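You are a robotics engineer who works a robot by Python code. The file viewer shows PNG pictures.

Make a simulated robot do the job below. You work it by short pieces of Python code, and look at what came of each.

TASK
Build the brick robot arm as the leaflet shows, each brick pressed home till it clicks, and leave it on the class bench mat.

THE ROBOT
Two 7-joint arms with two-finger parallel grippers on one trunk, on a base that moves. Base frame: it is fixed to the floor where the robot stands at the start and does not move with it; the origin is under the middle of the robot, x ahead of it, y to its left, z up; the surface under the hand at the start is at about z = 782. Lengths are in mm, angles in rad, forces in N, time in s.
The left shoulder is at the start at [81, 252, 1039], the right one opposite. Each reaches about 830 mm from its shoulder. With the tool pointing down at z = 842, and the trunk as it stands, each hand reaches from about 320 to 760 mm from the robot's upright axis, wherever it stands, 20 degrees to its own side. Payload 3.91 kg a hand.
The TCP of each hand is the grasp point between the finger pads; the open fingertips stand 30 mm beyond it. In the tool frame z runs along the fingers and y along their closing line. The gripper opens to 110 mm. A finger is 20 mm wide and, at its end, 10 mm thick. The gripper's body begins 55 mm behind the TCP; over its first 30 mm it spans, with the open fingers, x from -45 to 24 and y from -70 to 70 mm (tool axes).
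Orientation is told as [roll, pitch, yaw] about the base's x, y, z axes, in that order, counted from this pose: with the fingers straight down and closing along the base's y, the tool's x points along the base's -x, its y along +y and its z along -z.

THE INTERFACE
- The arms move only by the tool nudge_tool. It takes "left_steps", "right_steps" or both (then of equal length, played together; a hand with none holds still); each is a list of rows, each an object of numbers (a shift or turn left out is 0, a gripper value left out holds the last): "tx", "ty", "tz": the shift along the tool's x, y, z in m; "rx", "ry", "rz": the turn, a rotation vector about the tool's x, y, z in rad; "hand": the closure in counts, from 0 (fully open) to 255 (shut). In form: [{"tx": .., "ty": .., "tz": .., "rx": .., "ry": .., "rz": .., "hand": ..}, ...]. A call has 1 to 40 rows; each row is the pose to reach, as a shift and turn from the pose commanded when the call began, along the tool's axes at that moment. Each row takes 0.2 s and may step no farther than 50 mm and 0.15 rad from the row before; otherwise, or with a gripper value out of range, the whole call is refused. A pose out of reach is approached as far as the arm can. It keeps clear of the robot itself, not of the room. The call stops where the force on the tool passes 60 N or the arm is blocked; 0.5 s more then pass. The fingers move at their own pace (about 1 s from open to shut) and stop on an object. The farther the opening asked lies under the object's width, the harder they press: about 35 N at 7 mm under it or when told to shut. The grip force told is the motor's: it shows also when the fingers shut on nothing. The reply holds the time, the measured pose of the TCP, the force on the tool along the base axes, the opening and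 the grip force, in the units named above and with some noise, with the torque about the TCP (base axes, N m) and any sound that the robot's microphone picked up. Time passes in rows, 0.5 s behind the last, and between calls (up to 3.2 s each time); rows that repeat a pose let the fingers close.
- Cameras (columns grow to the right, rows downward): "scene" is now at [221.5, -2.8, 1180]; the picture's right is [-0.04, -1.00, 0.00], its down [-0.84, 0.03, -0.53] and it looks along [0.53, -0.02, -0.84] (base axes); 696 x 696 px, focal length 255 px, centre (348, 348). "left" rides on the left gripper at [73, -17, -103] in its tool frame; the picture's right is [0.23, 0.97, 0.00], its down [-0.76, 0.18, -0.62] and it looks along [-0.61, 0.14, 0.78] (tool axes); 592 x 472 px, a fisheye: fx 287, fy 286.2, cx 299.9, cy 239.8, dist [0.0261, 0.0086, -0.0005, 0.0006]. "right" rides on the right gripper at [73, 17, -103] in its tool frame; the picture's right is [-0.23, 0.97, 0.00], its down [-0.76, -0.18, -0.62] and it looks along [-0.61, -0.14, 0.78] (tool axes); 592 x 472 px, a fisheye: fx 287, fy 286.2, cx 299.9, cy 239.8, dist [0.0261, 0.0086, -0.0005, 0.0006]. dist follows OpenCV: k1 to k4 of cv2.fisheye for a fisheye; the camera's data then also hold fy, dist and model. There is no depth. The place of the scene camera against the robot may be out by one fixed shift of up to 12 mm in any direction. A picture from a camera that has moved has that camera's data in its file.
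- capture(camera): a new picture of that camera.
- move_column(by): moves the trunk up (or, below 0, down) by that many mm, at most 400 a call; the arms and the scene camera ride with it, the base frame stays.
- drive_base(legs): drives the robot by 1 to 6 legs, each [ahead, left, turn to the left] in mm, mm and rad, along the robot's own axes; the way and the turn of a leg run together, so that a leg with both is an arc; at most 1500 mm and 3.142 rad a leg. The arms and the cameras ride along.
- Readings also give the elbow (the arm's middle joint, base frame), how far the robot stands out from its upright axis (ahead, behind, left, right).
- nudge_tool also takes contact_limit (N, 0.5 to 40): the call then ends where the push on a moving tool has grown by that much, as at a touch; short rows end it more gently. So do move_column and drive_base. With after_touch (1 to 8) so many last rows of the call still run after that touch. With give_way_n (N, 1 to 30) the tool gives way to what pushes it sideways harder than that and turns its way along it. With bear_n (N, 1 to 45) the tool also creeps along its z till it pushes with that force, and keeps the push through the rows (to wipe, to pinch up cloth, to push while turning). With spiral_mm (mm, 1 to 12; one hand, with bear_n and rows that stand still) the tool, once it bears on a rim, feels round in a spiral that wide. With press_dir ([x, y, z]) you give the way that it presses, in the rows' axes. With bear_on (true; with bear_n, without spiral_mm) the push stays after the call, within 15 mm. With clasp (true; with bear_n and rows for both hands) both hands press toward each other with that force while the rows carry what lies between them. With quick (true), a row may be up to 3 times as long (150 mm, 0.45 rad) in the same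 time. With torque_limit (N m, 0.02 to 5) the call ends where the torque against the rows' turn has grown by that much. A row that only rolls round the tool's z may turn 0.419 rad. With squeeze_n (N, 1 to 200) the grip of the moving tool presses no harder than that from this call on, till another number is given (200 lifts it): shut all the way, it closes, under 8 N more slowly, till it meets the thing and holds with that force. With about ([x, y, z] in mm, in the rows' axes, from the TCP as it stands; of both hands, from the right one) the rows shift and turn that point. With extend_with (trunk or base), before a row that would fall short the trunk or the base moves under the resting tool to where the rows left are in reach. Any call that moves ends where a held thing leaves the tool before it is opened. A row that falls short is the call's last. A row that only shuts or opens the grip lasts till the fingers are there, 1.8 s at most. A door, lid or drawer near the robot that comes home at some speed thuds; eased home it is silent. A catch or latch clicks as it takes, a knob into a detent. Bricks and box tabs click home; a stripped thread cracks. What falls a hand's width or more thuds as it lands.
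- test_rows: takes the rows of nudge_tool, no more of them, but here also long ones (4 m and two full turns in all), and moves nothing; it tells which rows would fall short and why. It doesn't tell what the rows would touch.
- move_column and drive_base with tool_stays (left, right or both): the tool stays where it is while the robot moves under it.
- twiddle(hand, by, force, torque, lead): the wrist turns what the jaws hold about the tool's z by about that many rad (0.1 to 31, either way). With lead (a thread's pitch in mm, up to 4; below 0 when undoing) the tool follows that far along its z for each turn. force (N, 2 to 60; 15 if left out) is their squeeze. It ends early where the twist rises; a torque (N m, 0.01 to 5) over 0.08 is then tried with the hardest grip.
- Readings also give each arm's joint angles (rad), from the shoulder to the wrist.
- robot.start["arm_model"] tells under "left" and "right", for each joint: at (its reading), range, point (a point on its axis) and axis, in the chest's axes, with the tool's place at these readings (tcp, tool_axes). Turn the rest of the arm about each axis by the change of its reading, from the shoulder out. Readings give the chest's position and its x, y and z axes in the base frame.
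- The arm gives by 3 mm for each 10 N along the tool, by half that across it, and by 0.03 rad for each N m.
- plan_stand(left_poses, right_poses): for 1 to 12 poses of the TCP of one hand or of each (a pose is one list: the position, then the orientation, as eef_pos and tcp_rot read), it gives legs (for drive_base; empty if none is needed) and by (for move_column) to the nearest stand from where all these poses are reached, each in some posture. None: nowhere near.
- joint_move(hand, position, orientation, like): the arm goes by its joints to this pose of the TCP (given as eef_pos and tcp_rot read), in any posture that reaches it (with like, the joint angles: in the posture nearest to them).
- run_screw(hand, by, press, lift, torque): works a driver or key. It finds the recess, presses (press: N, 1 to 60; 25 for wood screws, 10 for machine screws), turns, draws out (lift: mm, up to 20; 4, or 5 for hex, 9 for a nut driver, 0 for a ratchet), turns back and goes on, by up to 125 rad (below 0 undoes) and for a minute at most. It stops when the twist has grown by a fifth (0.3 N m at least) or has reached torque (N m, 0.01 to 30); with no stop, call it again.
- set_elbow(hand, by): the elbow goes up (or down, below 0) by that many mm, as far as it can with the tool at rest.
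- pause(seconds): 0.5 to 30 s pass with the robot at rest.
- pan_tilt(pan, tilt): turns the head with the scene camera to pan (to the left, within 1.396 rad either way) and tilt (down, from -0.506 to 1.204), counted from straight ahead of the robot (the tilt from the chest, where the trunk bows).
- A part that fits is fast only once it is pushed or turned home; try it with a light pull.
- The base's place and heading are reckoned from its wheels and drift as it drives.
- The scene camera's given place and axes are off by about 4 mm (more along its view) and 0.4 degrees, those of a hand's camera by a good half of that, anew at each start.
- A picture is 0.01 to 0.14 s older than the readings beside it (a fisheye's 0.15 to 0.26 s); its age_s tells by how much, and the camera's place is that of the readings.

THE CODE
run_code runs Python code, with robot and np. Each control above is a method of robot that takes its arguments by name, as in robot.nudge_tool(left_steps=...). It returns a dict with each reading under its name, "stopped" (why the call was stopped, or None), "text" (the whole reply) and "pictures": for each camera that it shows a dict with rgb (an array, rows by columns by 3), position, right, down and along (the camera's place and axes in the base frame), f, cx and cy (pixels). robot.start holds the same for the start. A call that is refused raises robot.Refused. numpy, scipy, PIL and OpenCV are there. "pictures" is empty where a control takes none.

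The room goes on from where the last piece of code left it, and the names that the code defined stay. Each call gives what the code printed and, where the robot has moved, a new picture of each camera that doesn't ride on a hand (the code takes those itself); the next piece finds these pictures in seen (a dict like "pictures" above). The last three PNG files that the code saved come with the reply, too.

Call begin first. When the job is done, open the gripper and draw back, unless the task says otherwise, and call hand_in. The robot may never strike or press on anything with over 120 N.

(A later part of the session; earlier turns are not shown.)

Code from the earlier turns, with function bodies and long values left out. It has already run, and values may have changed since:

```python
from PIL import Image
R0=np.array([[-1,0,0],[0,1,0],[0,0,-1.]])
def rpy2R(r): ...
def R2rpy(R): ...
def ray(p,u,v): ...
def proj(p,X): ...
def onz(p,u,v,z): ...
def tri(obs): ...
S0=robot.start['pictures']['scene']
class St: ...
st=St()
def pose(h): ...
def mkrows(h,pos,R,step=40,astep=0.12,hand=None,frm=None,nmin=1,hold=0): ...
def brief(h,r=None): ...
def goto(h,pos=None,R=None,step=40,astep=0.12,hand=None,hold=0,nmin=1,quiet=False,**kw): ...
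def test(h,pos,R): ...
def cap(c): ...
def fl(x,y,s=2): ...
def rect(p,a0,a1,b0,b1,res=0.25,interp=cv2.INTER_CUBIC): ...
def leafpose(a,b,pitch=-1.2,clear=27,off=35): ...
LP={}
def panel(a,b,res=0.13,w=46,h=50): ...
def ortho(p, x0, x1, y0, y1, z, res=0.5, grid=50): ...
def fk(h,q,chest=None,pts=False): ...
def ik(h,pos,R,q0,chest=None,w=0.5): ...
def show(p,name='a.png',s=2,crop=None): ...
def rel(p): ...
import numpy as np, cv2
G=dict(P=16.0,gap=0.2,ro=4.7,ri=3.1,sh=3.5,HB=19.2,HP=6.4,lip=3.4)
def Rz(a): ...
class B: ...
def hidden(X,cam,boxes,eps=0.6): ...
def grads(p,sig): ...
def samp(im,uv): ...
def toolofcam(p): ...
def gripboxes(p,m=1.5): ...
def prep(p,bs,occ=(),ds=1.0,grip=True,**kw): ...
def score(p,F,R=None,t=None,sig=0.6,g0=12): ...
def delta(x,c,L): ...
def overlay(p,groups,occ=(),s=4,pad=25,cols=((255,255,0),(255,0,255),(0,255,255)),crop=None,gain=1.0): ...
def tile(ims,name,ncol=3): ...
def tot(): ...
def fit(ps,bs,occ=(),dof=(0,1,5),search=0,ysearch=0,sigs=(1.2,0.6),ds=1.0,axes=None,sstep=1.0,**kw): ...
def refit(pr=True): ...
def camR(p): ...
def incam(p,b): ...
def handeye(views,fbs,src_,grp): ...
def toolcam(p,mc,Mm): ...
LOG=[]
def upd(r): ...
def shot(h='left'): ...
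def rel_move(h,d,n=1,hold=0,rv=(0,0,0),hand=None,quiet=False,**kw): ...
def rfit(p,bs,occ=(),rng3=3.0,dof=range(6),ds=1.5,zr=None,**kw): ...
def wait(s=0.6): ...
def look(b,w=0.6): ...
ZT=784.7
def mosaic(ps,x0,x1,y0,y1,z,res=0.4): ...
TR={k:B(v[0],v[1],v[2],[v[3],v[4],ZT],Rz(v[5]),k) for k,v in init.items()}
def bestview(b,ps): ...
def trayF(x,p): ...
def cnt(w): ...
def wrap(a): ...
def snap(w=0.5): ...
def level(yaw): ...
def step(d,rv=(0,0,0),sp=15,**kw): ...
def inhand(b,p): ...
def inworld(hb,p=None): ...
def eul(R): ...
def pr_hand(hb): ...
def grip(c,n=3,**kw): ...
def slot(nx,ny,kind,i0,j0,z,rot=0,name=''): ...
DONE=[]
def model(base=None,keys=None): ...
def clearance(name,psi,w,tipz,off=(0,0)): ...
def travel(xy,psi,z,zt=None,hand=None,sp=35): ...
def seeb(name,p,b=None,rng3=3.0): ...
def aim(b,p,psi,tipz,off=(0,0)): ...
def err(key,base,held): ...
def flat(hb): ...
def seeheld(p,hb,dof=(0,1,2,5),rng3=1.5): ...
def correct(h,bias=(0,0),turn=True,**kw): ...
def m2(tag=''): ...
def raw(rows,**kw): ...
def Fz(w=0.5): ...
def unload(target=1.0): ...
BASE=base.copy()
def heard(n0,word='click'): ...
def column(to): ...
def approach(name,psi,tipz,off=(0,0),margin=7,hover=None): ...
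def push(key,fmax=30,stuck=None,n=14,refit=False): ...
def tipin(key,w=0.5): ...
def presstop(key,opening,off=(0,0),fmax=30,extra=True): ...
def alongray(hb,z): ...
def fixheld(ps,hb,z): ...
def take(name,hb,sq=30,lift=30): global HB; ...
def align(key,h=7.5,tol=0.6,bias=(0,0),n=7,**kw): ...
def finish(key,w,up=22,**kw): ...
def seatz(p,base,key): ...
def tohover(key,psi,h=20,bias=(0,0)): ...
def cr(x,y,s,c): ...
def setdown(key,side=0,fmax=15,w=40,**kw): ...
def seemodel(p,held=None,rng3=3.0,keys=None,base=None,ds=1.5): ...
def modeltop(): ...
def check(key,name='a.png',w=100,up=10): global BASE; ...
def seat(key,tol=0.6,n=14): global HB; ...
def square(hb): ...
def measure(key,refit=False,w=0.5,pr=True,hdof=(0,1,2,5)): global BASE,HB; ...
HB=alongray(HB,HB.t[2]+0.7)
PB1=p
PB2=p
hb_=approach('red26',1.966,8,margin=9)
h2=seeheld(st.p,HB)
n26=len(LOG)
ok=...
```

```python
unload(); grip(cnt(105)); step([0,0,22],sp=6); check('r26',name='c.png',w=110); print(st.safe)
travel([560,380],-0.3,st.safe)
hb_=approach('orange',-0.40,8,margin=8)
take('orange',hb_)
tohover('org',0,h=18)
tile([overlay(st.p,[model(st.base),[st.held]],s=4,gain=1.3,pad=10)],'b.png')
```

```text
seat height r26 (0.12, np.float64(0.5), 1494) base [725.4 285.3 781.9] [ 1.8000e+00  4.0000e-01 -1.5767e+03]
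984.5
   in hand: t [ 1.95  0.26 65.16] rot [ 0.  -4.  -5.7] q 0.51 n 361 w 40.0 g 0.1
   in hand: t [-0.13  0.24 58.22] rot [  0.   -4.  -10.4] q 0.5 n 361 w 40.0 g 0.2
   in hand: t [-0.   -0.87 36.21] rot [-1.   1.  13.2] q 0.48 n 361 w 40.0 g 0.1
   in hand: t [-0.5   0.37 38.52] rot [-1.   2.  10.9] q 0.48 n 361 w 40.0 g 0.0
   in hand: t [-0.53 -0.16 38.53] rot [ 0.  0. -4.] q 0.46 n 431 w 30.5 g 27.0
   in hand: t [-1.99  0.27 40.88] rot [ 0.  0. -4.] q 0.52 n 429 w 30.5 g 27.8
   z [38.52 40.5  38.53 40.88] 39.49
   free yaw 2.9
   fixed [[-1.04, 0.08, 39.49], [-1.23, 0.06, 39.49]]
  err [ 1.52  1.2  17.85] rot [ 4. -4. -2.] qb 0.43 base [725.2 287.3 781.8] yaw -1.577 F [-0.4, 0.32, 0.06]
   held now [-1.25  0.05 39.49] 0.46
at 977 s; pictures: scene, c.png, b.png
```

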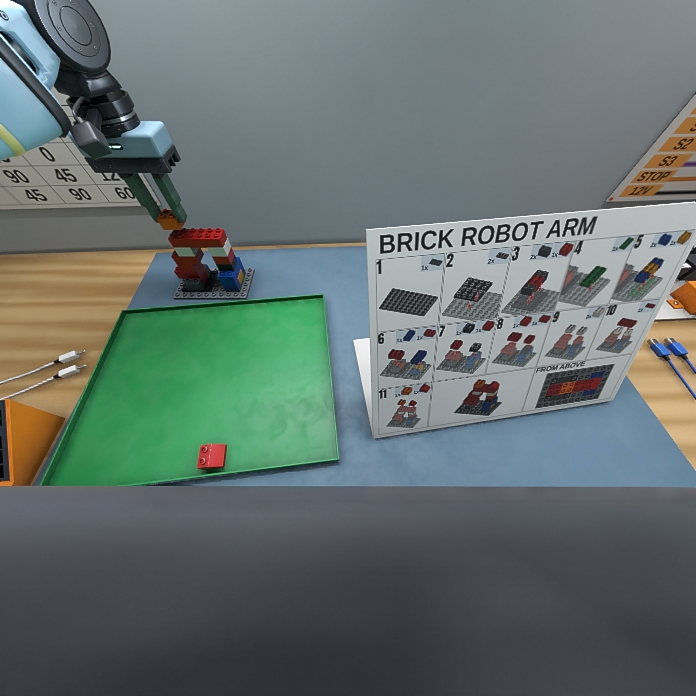

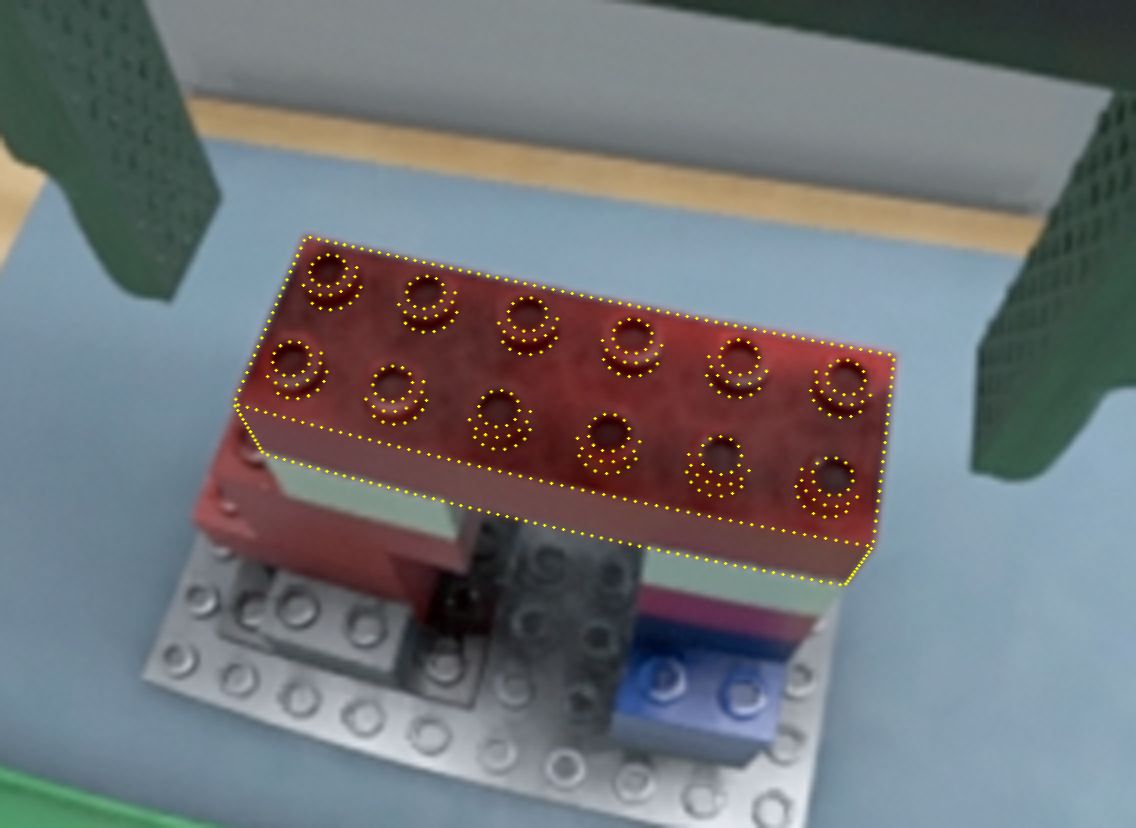

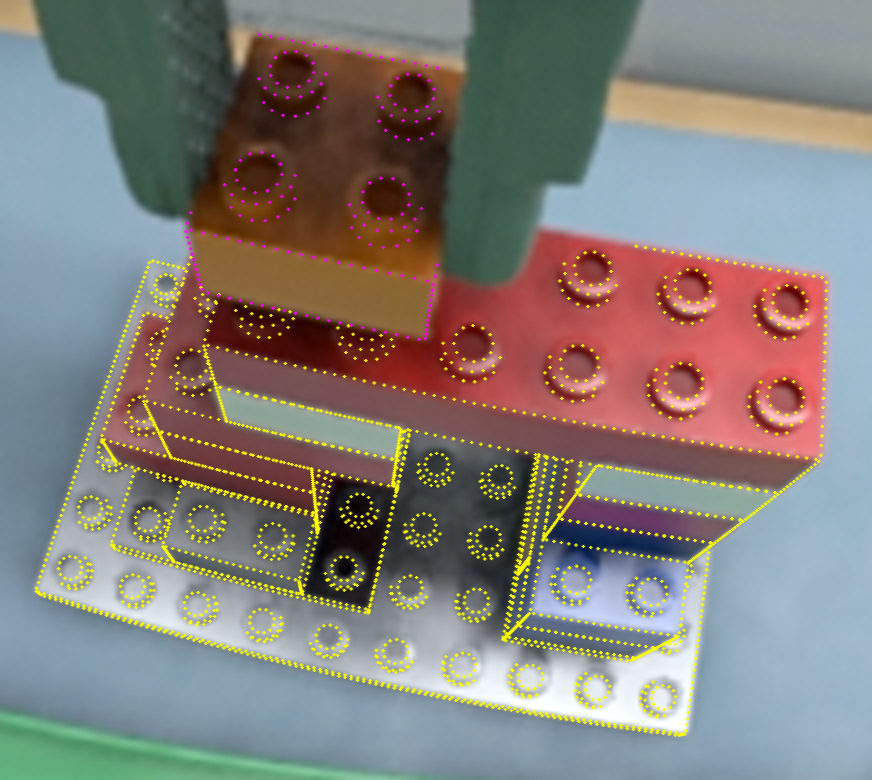

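```python
ok=setdown('org',fmax=18)
if ok:
    travel([540,240],-0.6,st.safe); goto('left',[500,230,900],rpy2R([0,0,-1.0]),quiet=True); st.psi=-1.0; column(1200)
    st.safe=880; b=TR['slope']; print(b.t,b.yaw,clearance('slope',b.yaw,39,11))
    travel(b.t,b.yaw,ZT+30+36,hand=cnt(39)); p=snap(); b=seeb('slope',p,rng3=4.5); pr_hand(inhand(b,p)); print(st.r['left_joint angles'])
    tile([overlay(p,[[b]],s=6,pad=40)],'b.png')
```

```text
err [-0.23 -0.26  7.45] rot [ 3. -3. -3.] qb 0.42 base [724.8 286.5 781.7] yaw -1.576 F [-0.01, 0.52, -0.1]
True
  err [-0.3  -0.25  4.93] rot [ 2. -3. -3.] qb 0.41 base [725.3 286.9 781.5] yaw -1.575 F [0.12, 0.01, 0.11]
  err [-0.16 -0.41  4.17] rot [ 2. -3. -4.] qb 0.43 base [724.3 285.7 783.1] yaw -1.574 F [1.64, -0.17, 2.07]
  touch 4.17 -> [-0.17 -0.41  4.15]
seated True
  err [-0.17 -0.43  4.07] rot [ 4. -3. -4.] qb 0.42 base [724.3 286.  782.7] yaw -1.574 F [1.52, 0.72, 4.12]
  err [-0.12 -0.37  3.56] rot [ 3. -3. -4.] qb 0.42 base [724.3 287.1 781.8] yaw -1.574 F [1.03, 1.44, 7.86]
  err [-0.12 -0.38  3.46] rot [ 3. -2. -4.] qb 0.43 base [724.2 287.2 781.6] yaw -1.574 F [0.7, 0.72, 9.29]
   >> heard: click
  err [-0.12 -0.44  0.96] rot [ 4. -2. -3.] qb 0.42 base [723.4 287.  782. ] yaw -1.574 F [1.1, 0.83, 8.32]
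click True
  err [-0.07 -0.38  0.55] rot [ 5. -2. -3.] qb 0.42 base [723.6 287.1 782.1] yaw -1.576 F [0.94, 1.43, 12.8]
  seat height org (0.32, np.float64(0.49), 608) base [725.  285.5 781.3] [ 3.1000e+00 -3.0000e-01 -1.5713e+03]
trunk [95.8, -1.4, 1200.9] [498.8, 231.5, 896.5] [278.9, -501.0, 1049.2] None
[350.36102995 190.09939187 784.7       ] -1.4684551217991102 {'rim': np.float64(-6.8)}
   in hand: t [-1.26 -2.71 63.24] rot [-5.  -6.   6.8] q 0.46 n 289 w 38.3 g 0.1
[1.644, 0.88, -1.887, 2.412, 1.035, -1.372, 0.159]
at 1003 s; pictures: scene, a.png, b.png
```

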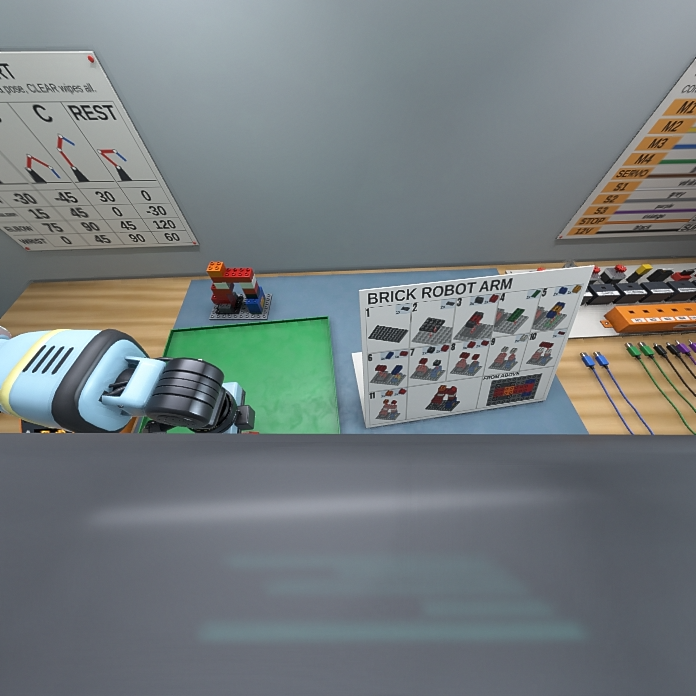

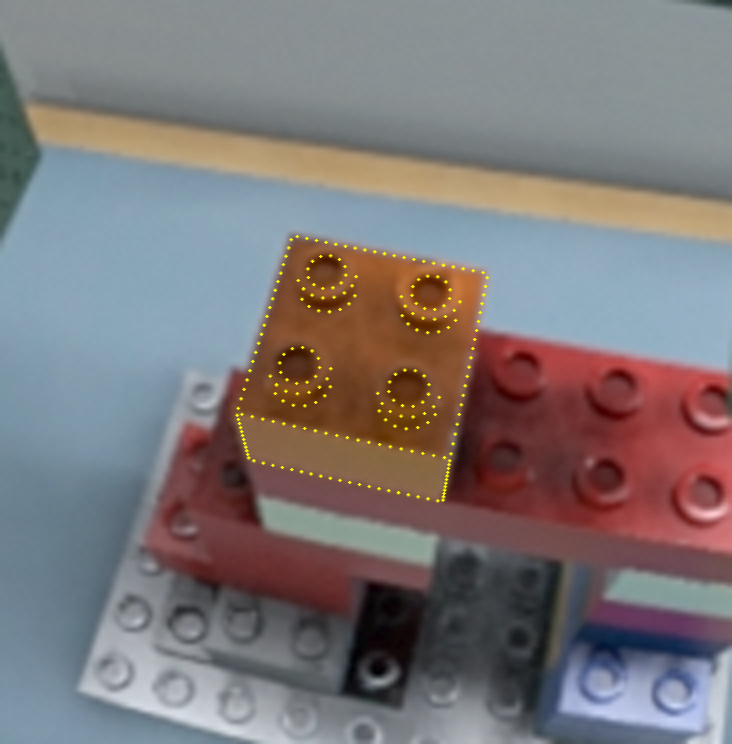

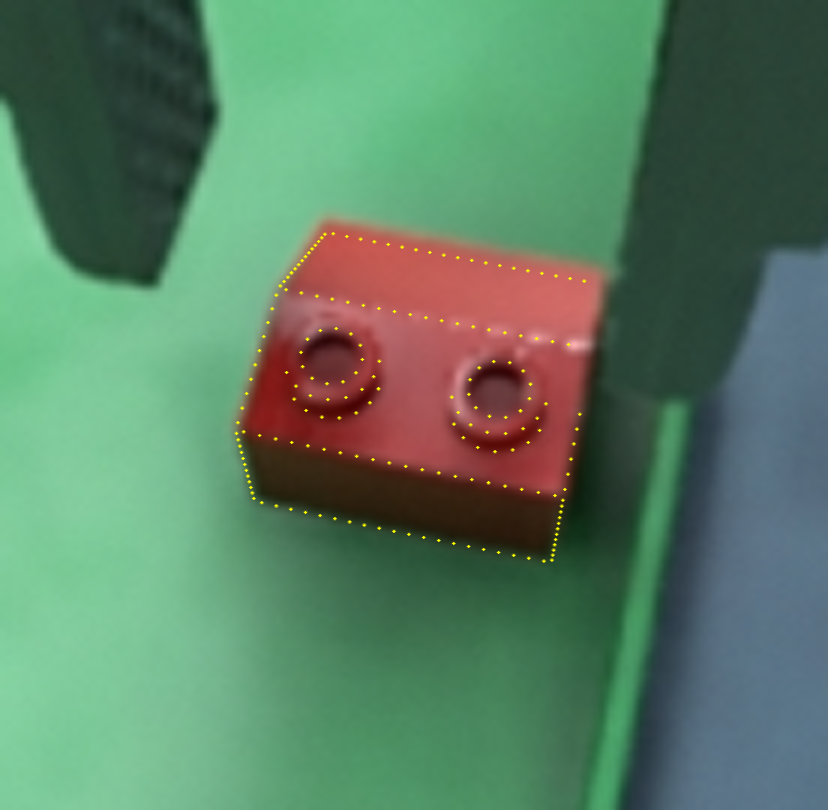

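```python
sc=[]
for l in np.arange(3,10,0.4):
    G['lip']=l; F=prep(p,[b],ds=0.6); sc.append(score(p,F)/F[2].sum())
G['lip']=float(np.arange(3,10,0.4)[np.argmax(sc)]); print(G['lip'],np.round(sc,2))
TR['slope']=seeb('slope',p,b)
hb_=approach('slope',b.yaw,10.5,off=(-3.5,0),margin=7,hover=33)
take('slope',hb_)
travel([400,210],-1.47,880); travel([510,230],-1.5,910); column(1065)
st.safe=modeltop()+70; print(st.safe)
tohover('slp',-np.pi/2,h=18)
tile([overlay(st.pk,[[inworld(HB,st.pk)]],s=4),overlay(st.p,[model(st.base),[st.held]],s=4,gain=1.3,pad=10)],'b.png')
```

```text
6.6 [0.45 0.46 0.47 0.48 0.49 0.49 0.5  0.5  0.5  0.5  0.5  0.5  0.5  0.49
 0.49 0.48 0.47 0.46]
   in hand: t [-2.32 -1.1  62.64] rot [-3.   2.  -5.5] q 0.52 n 316 w 38.3 g 0.0
   in hand: t [-3.66 -0.07 56.23] rot [0.  1.  7.2] q 0.51 n 316 w 38.3 g 0.1
   in hand: t [-3.77  0.75 41.38] rot [ 2.   1.  -9.1] q 0.49 n 316 w 38.3 g 0.0
   in hand: t [-3.13 -0.51 39.51] rot [ 2.   1.  -0.2] q 0.49 n 316 w 38.3 g 0.1
   in hand: t [-2.62  0.8  40.56] rot [ 2.   1.  -7.9] q 0.49 n 353 w 38.4 g 0.2
   in hand: t [-3.88  0.37 41.53] rot [ 0.  0. -4.] q 0.47 n 347 w 30.5 g 26.9
   in hand: t [-3.87  0.32 41.48] rot [ 0.  0. -4.] q 0.49 n 346 w 30.5 g 27.4
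   z [40.56 41.9  41.53 41.48] 41.28
   free yaw -15.0
   fixed [[-3.74, 0.34, 41.28], [-3.76, 0.31, 41.28]]
trunk [129.0, -1.8, 1064.1] [511.0, 230.4, 911.3] [278.8, -500.1, 915.3] None
1003.7
  err [-0.66  1.4  17.38] rot [ 6. -5.  4.] qb 0.44 base [724.7 286.5 782.6] yaw -1.580 F [0.26, 0.13, -0.2]
   held now [-3.78  0.55 41.28] 0.5
at 1024 s; pictures: scene, b.png
```

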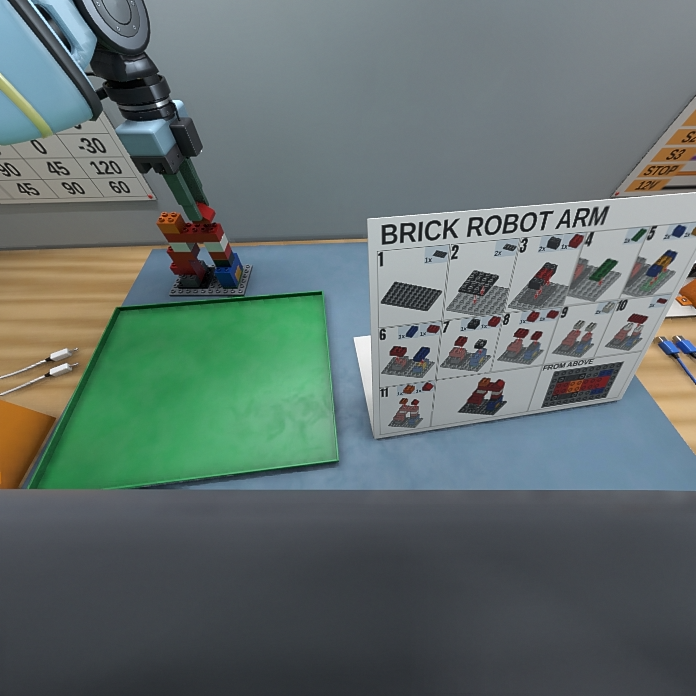

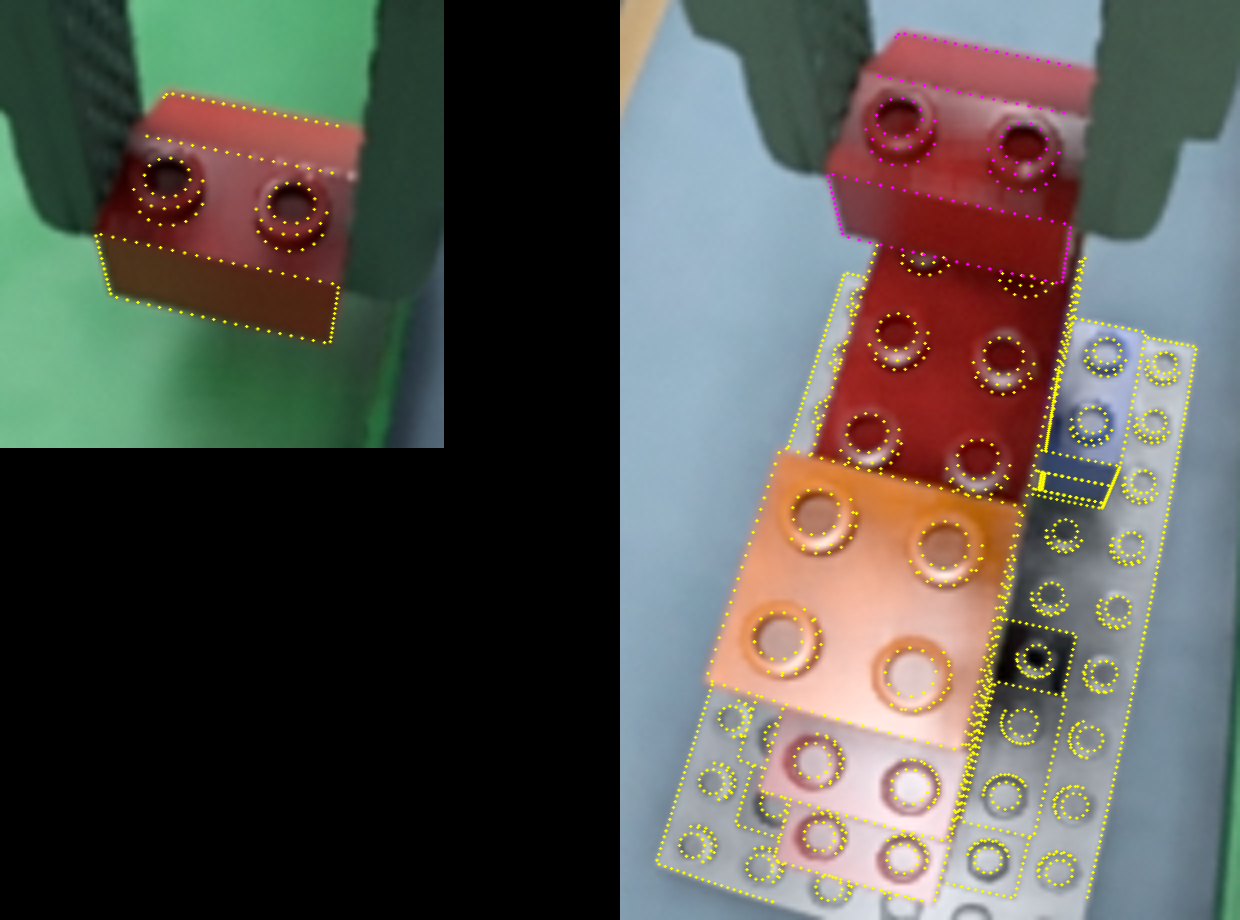

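```python
setdown('slp',fmax=18)
```

```text
err [ 0.71 -0.72  8.1 ] rot [ 6. -5. -1.] qb 0.45 base [724.8 286.2 783. ] yaw -1.574 F [-0.24, 0.23, -0.19]
True
  err [-0.68 -0.69  5.21] rot [ 7. -5. -4.] qb 0.43 base [725.3 286.9 782.1] yaw -1.571 F [0.08, -0.02, 0.39]
  err [0.46 0.41 5.36] rot [ 7. -5. -2.] qb 0.45 base [724.6 285.6 782.4] yaw -1.573 F [-0.29, 0.19, 0.06]
  err [ 0.16 -0.11  3.81] rot [ 6. -5. -0.] qb 0.44 base [725.1 286.1 781.2] yaw -1.573 F [-0.8, 0.5, 1.72]
  touch 3.81 -> [ 0.16 -0.11  3.81]
seated True
  err [ 0.2  -0.04  3.13] rot [ 8. -4.  2.] qb 0.46 base [725.3 286.3 781.5] yaw -1.574 F [0.18, 0.46, 4.53]
  err [ 0.17 -0.05  2.88] rot [10. -6.  1.] qb 0.44 base [725.1 286.7 781.5] yaw -1.573 F [0.25, 0.94, 7.27]
  err [ 0.22 -0.06  2.46] rot [12. -7. -1.] qb 0.44 base [725.  286.4 781.6] yaw -1.572 F [0.08, 1.34, 10.91]
  err [0.17 0.27 0.63] rot [13. -4.  7.] qb 0.44 base [724.8 284.9 781.3] yaw -1.580 F [-0.32, 1.25, 9.79]
  err [0.2  0.25 0.32] rot [13. -4.  7.] qb 0.44 base [724.8 284.9 781.3] yaw -1.580 F [-0.25, 1.7, 11.37]
   >> heard: click
  err [0.2  0.28 0.22] rot [11. -3.  7.] qb 0.43 base [724.3 284.8 781.4] yaw -1.580 F [-2.04, 1.67, 15.17]
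click True
  err [0.2  0.36 0.2 ] rot [12. -1.  8.] qb 0.43 base [724.6 284.6 781.3] yaw -1.581 F [-1.23, 2.29, 20.65]
  seat height slp (0.06, np.float64(0.55), 532) base [724.8 285.7 781.7] [ 4.0000e-01 -1.4000e+00 -1.5766e+03]
at 1046 s; pictures: scene, a.png
```

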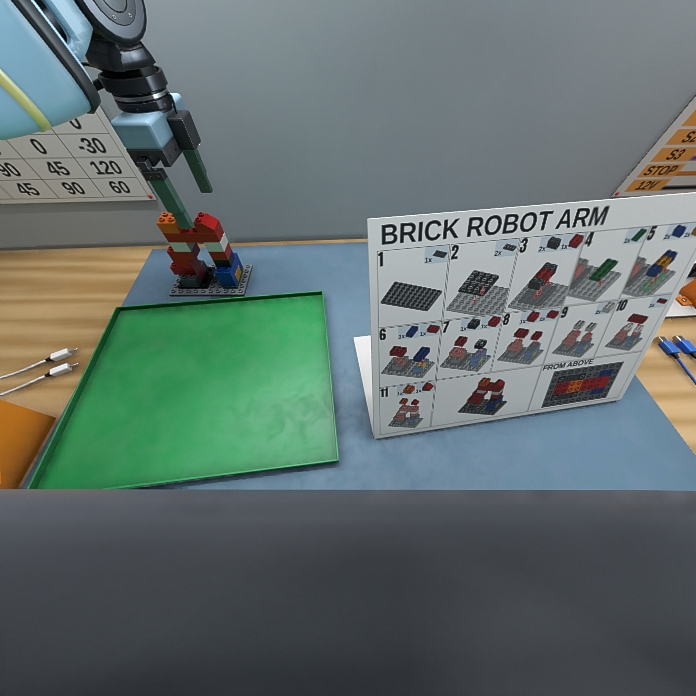

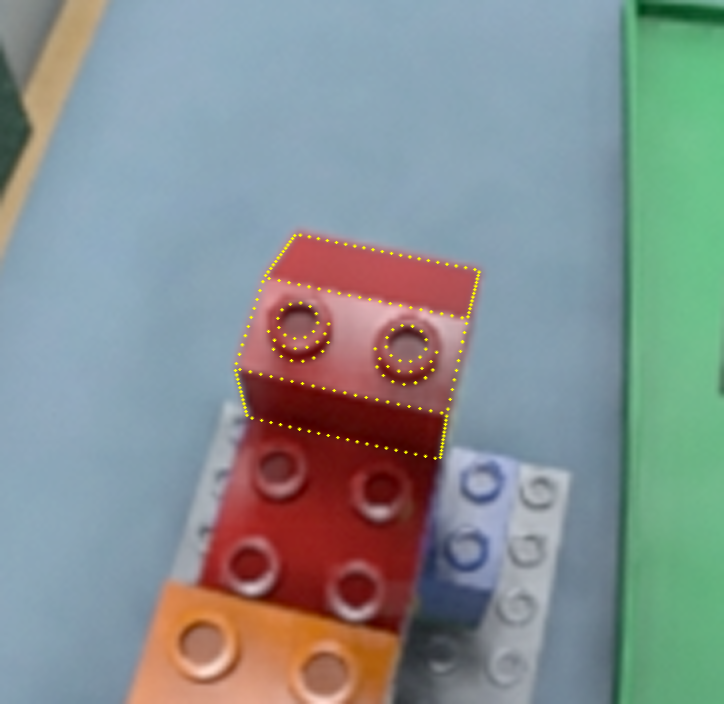

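```python
print([l for t in LOG for l in t.split('\n') if l.startswith('heard')], len(DONE))
travel([600,280],0,1005,hand=0)
goto('left',[590,285,950],rpy2R([0,-0.6,0]),hand=0)
P,R=[655,280,925],rpy2R([0,-1.1,0]); t=robot.test_rows(left_steps=mkrows('left',P,R,step=20))['text']; print(t)
goto('left',P,R,step=20); p=snap(); FV=[p]
print(st.r['left_elbow'])
base=seemodel(p,rng3=4.5); print(base.t.round(1),eul(base.R),st.q)
for k in DONE: print(k,seatz(p,base,k),end='; ')
def view(p,T,fov=0.55,n=900):
    a=T-p['position']; a/=np.linalg.norm(a); r=np.cross(a,[0,0,1.]); r/=np.linalg.norm(r); d=np.cross(a,r)
    g=np.linspace(-fov,fov,n); U,Vv=np.meshgrid(g,g); X=p['position']+100*(a+U[...,None]*r+Vv[...,None]*d)
    uv=proj(p,X).astype(np.float32); return cv2.remap(p['rgb'],uv[...,0],uv[...,1],cv2.INTER_CUBIC)
Image.fromarray(view(p,BASE.t+[0,0,68])).save('a.png')
```

```text
['heard: click', 'heard: click', 'heard: click', 'heard: click', 'heard: click', 'heard: click', 'heard: click', 'heard: click', 'heard: click', 'heard: click', 'heard: click', 'heard: click', 'heard: click', 'heard: click', 'heard: click', 'heard: click', 'heard: click', 'heard: click', 'heard: click', 'heard: click'] 20
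left t 1051.0 pos [589.5 285.4 948.8] rot [ 0.    -0.597  0.005] F [0.3, 0.4, -0.6] M [-0.01, -0.01, 0.04] w 109.5 g 0.2 stop None
every row is in reach
left t 1052.4 pos [655.9 280.8 926.6] rot [-0.005 -1.1    0.004] F [-0.3, 0.5, 0.9] M [-0.01, 0.0, -0.02] w 109.5 g 0.0 stop None
[317.1, 535.7, 1040.9]
[724.3 287.6 782.9] [ 3.0000e-01  5.6000e+00 -1.5726e+03] 0.41231875645788685
bp1 (0.11, np.float64(0.36), 365); bp2 (-0.11, np.float64(0.35), 664); r1 (-0.36, np.float64(0.2), 171); g1 (-1.11, np.float64(0.32), 92); g2 (0.08, np.float64(0.41), 469); gp (28.15, np.float64(0.33), 345); ye (35.23, np.float64(0.44), 247); bl1 (5.43, np.float64(0.39), 114); bl2 (-0.69, np.float64(0.35), 179); b24 (-0.18, np.float64(0.49), 581); r23a (-0.02, np.float64(0.35), 514); k22 (-0.02, np.float64(0.55), 305); r2 (-0.76, np.float64(0.25), 263); r3 (-0.08, np.float64(0.48), 306); r23b (0.39, np.float64(0.43), 532); w1 (0.55, np.float64(0.46), 248); w2 (0.71, np.float64(0.35), 248); r26 (-0.14, np.float64(0.43), 1078); org (-0.01, np.float64(0.34), 671); slp (-0.06, np.float64(0.41), 459);
at 1053 s; pictures: scene, a.png
```

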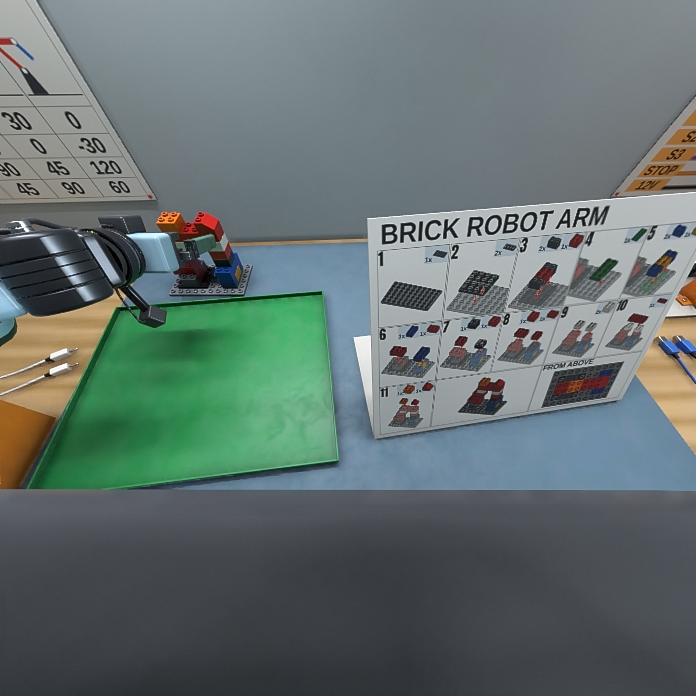

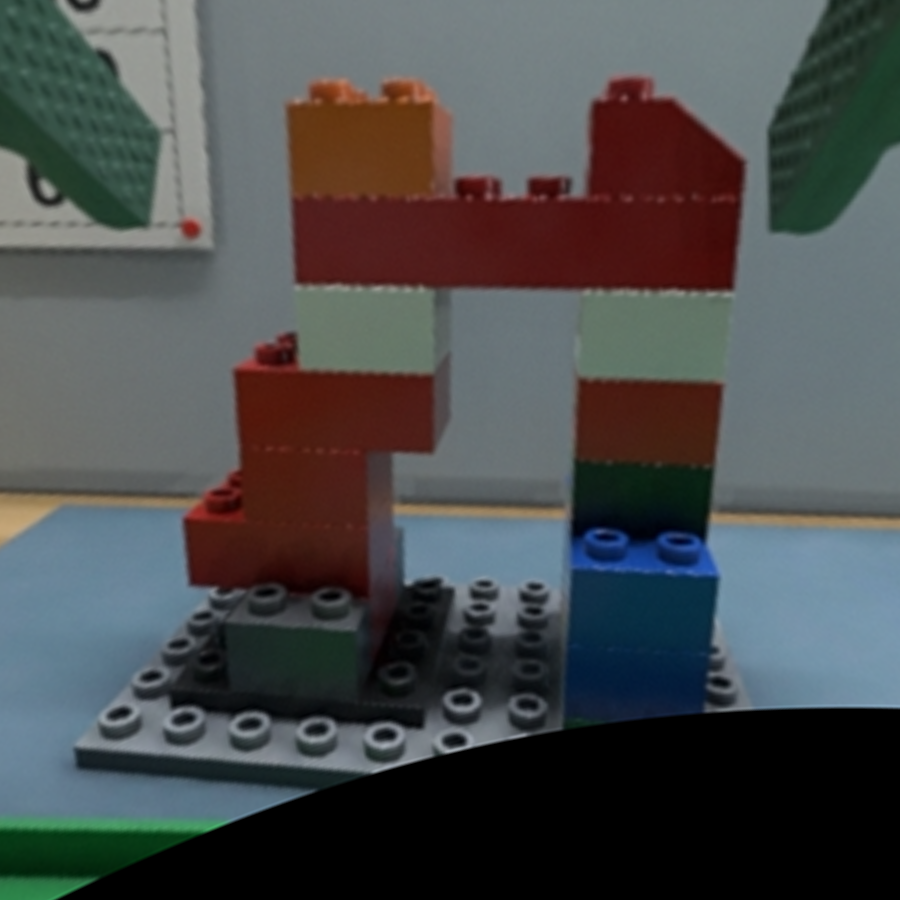

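```python
goto('left',[600,270,945],rpy2R([0,-0.8,0]),step=25)
P,R=[645,200,905],rpy2R([0,-0.65,0.55]); t=robot.test_rows(left_steps=mkrows('left',P,R,step=20))['text']; print(t)
if 'every row' in t:
    goto('left',P,R,step=20); p=snap(); FV.append(p)
    base=seemodel(p,rng3=4.5); print(base.t.round(1),eul(base.R),st.q)
    for k in ('gp','ye','bl1','bl2','b24'): print(k,seatz(p,base,k),end='; ')
    tile([view(p,BASE.t+[0,0,62],0.6,800),cv2.resize(rect(LP[(175,55)],125,225,0,100,0.14),(800,800))],'a.png')
goto('left',[540,260,980],rpy2R([0,-0.3,0.2]),step=25)
goto('left',[480,320,1000],rpy2R([0,0,0]),step=25,hand=0); wait(2); brief('left'); brief('right')
S9=cap('scene')
for n,pt in dict(leaf_bl=(370,391),leaf_br=(594,352),tray_nr=(334,413)).items(): print(n,onz(S0,*pt,782).round(0),'-> expected pixel now',proj(S9,onz(S0,*pt,782)).round(0))
```

```text
left t 1054.1 pos [597.1 269.6 943.2] rot [-0.003 -0.799  0.001] F [-0.8, 0.6, 0.0] M [-0.01, 0.01, 0.01] w 109.5 g 0.1 stop None
every row is in reach
left t 1055.6 pos [647.3 201.3 905.5] rot [ 0.001 -0.651  0.551] F [-0.2, 0.0, -0.3] M [0.0, -0.01, -0.02] w 109.5 g 0.2 stop None
[723.9 286.2 782.8] [-6.0000e-01 -1.7000e+00 -1.5774e+03] 0.448161430242016
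gp (0.08, np.float64(0.46), 345); ye (0.55, np.float64(0.54), 169); bl1 (-1.16, np.float64(0.44), 117); bl2 (1.19, np.float64(0.27), 251); b24 (-0.41, np.float64(0.41), 611); left t 1057.7 pos [538.6 259.6 981.5] rot [ 0.008 -0.301  0.194] F [0.2, -0.1, -0.2] M [-0.01, -0.02, 0.01] w 109.5 g 0.1 stop None
left t 1058.9 pos [480.4 321.3 998.8] rot [-0.012 -0.003  0.007] F [-0.1, -0.2, 0.5] M [-0.02, -0.02, -0.03] w 109.5 g 0.0 stop None
left t 1060.9 pos [481.3 320.3 998.4] rot [-0.009 -0.002  0.006] F [0.2, -0.3, -0.8] M [0.0, 0.0, -0.02] w 109.5 g 0.0 stop None
right t 1060.9 pos [ 279.4 -499.9  912.7] rot [0.001 0.001 0.603] F [-0.4, -0.2, -0.2] M [-0.02, -0.02, -0.03] w 110.1 g 0.1 stop None
leaf_bl [387. -46. 782.] -> expected pixel now [374. 436.]
leaf_br [ 448. -461.  782.] -> expected pixel now [611. 397.]
tray_nr [352.  15. 782.] -> expected pixel now [336. 460.]
at 1061 s; pictures: scene, a.png
```

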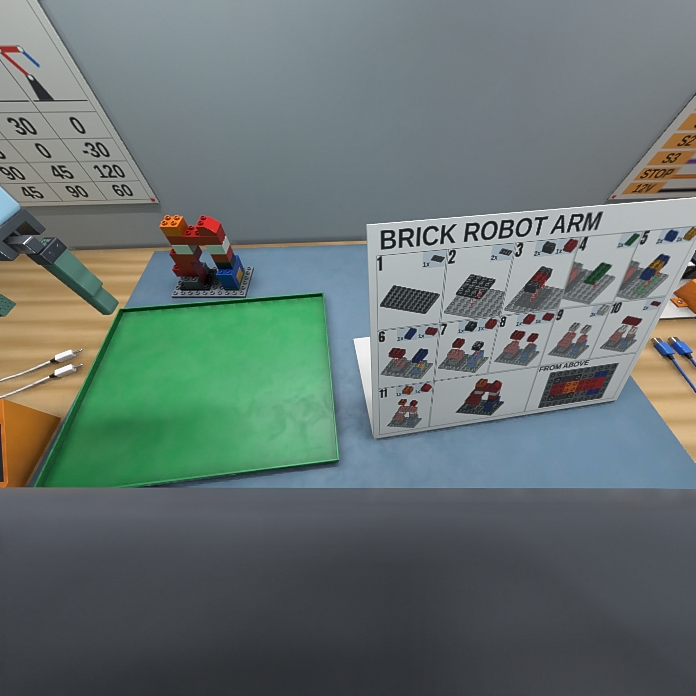

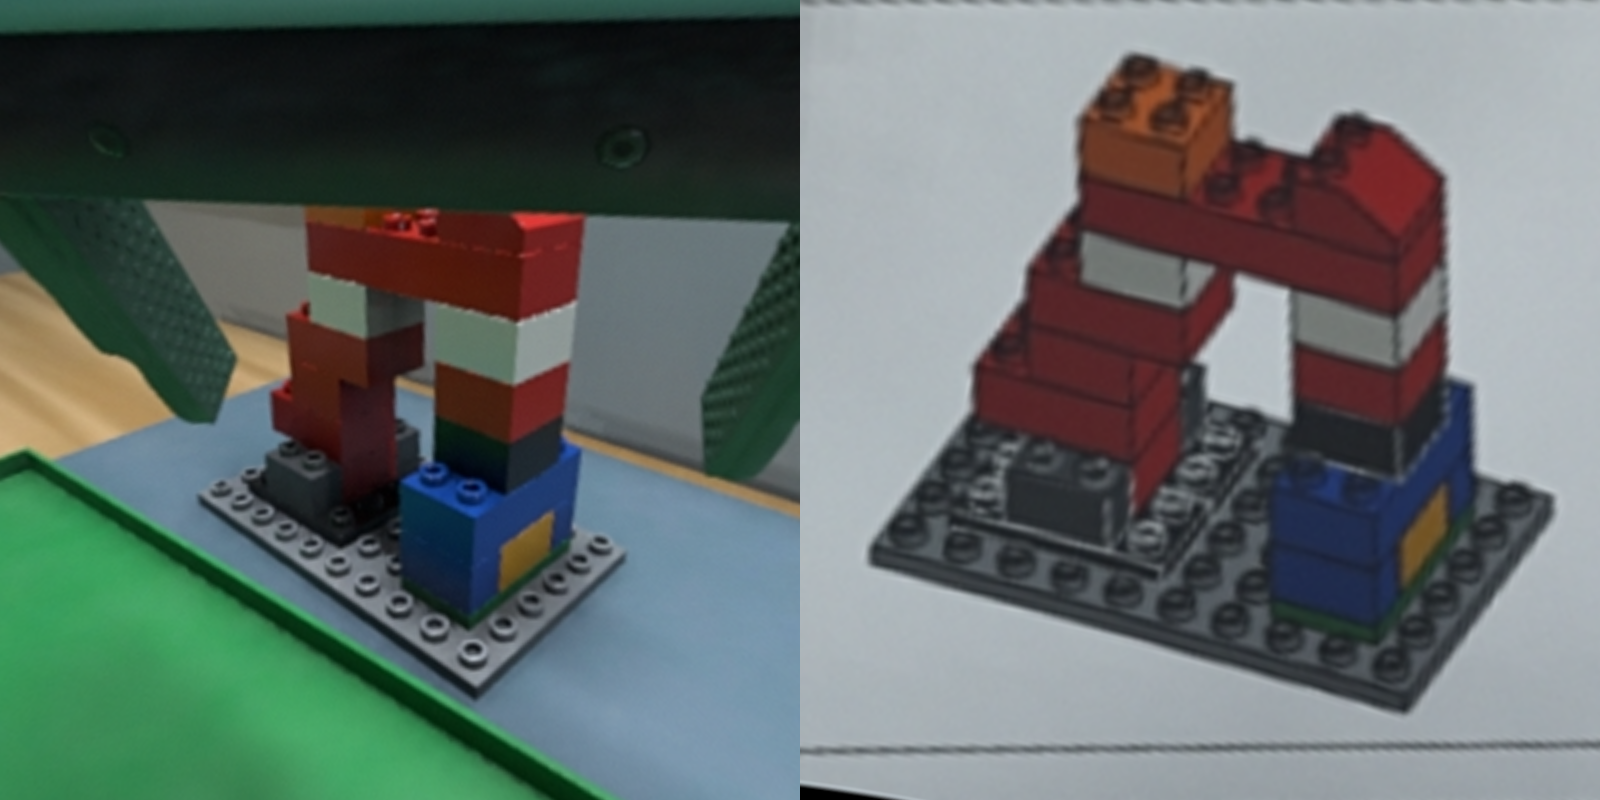

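Request:
hand_in()

```text
Handed in.
```

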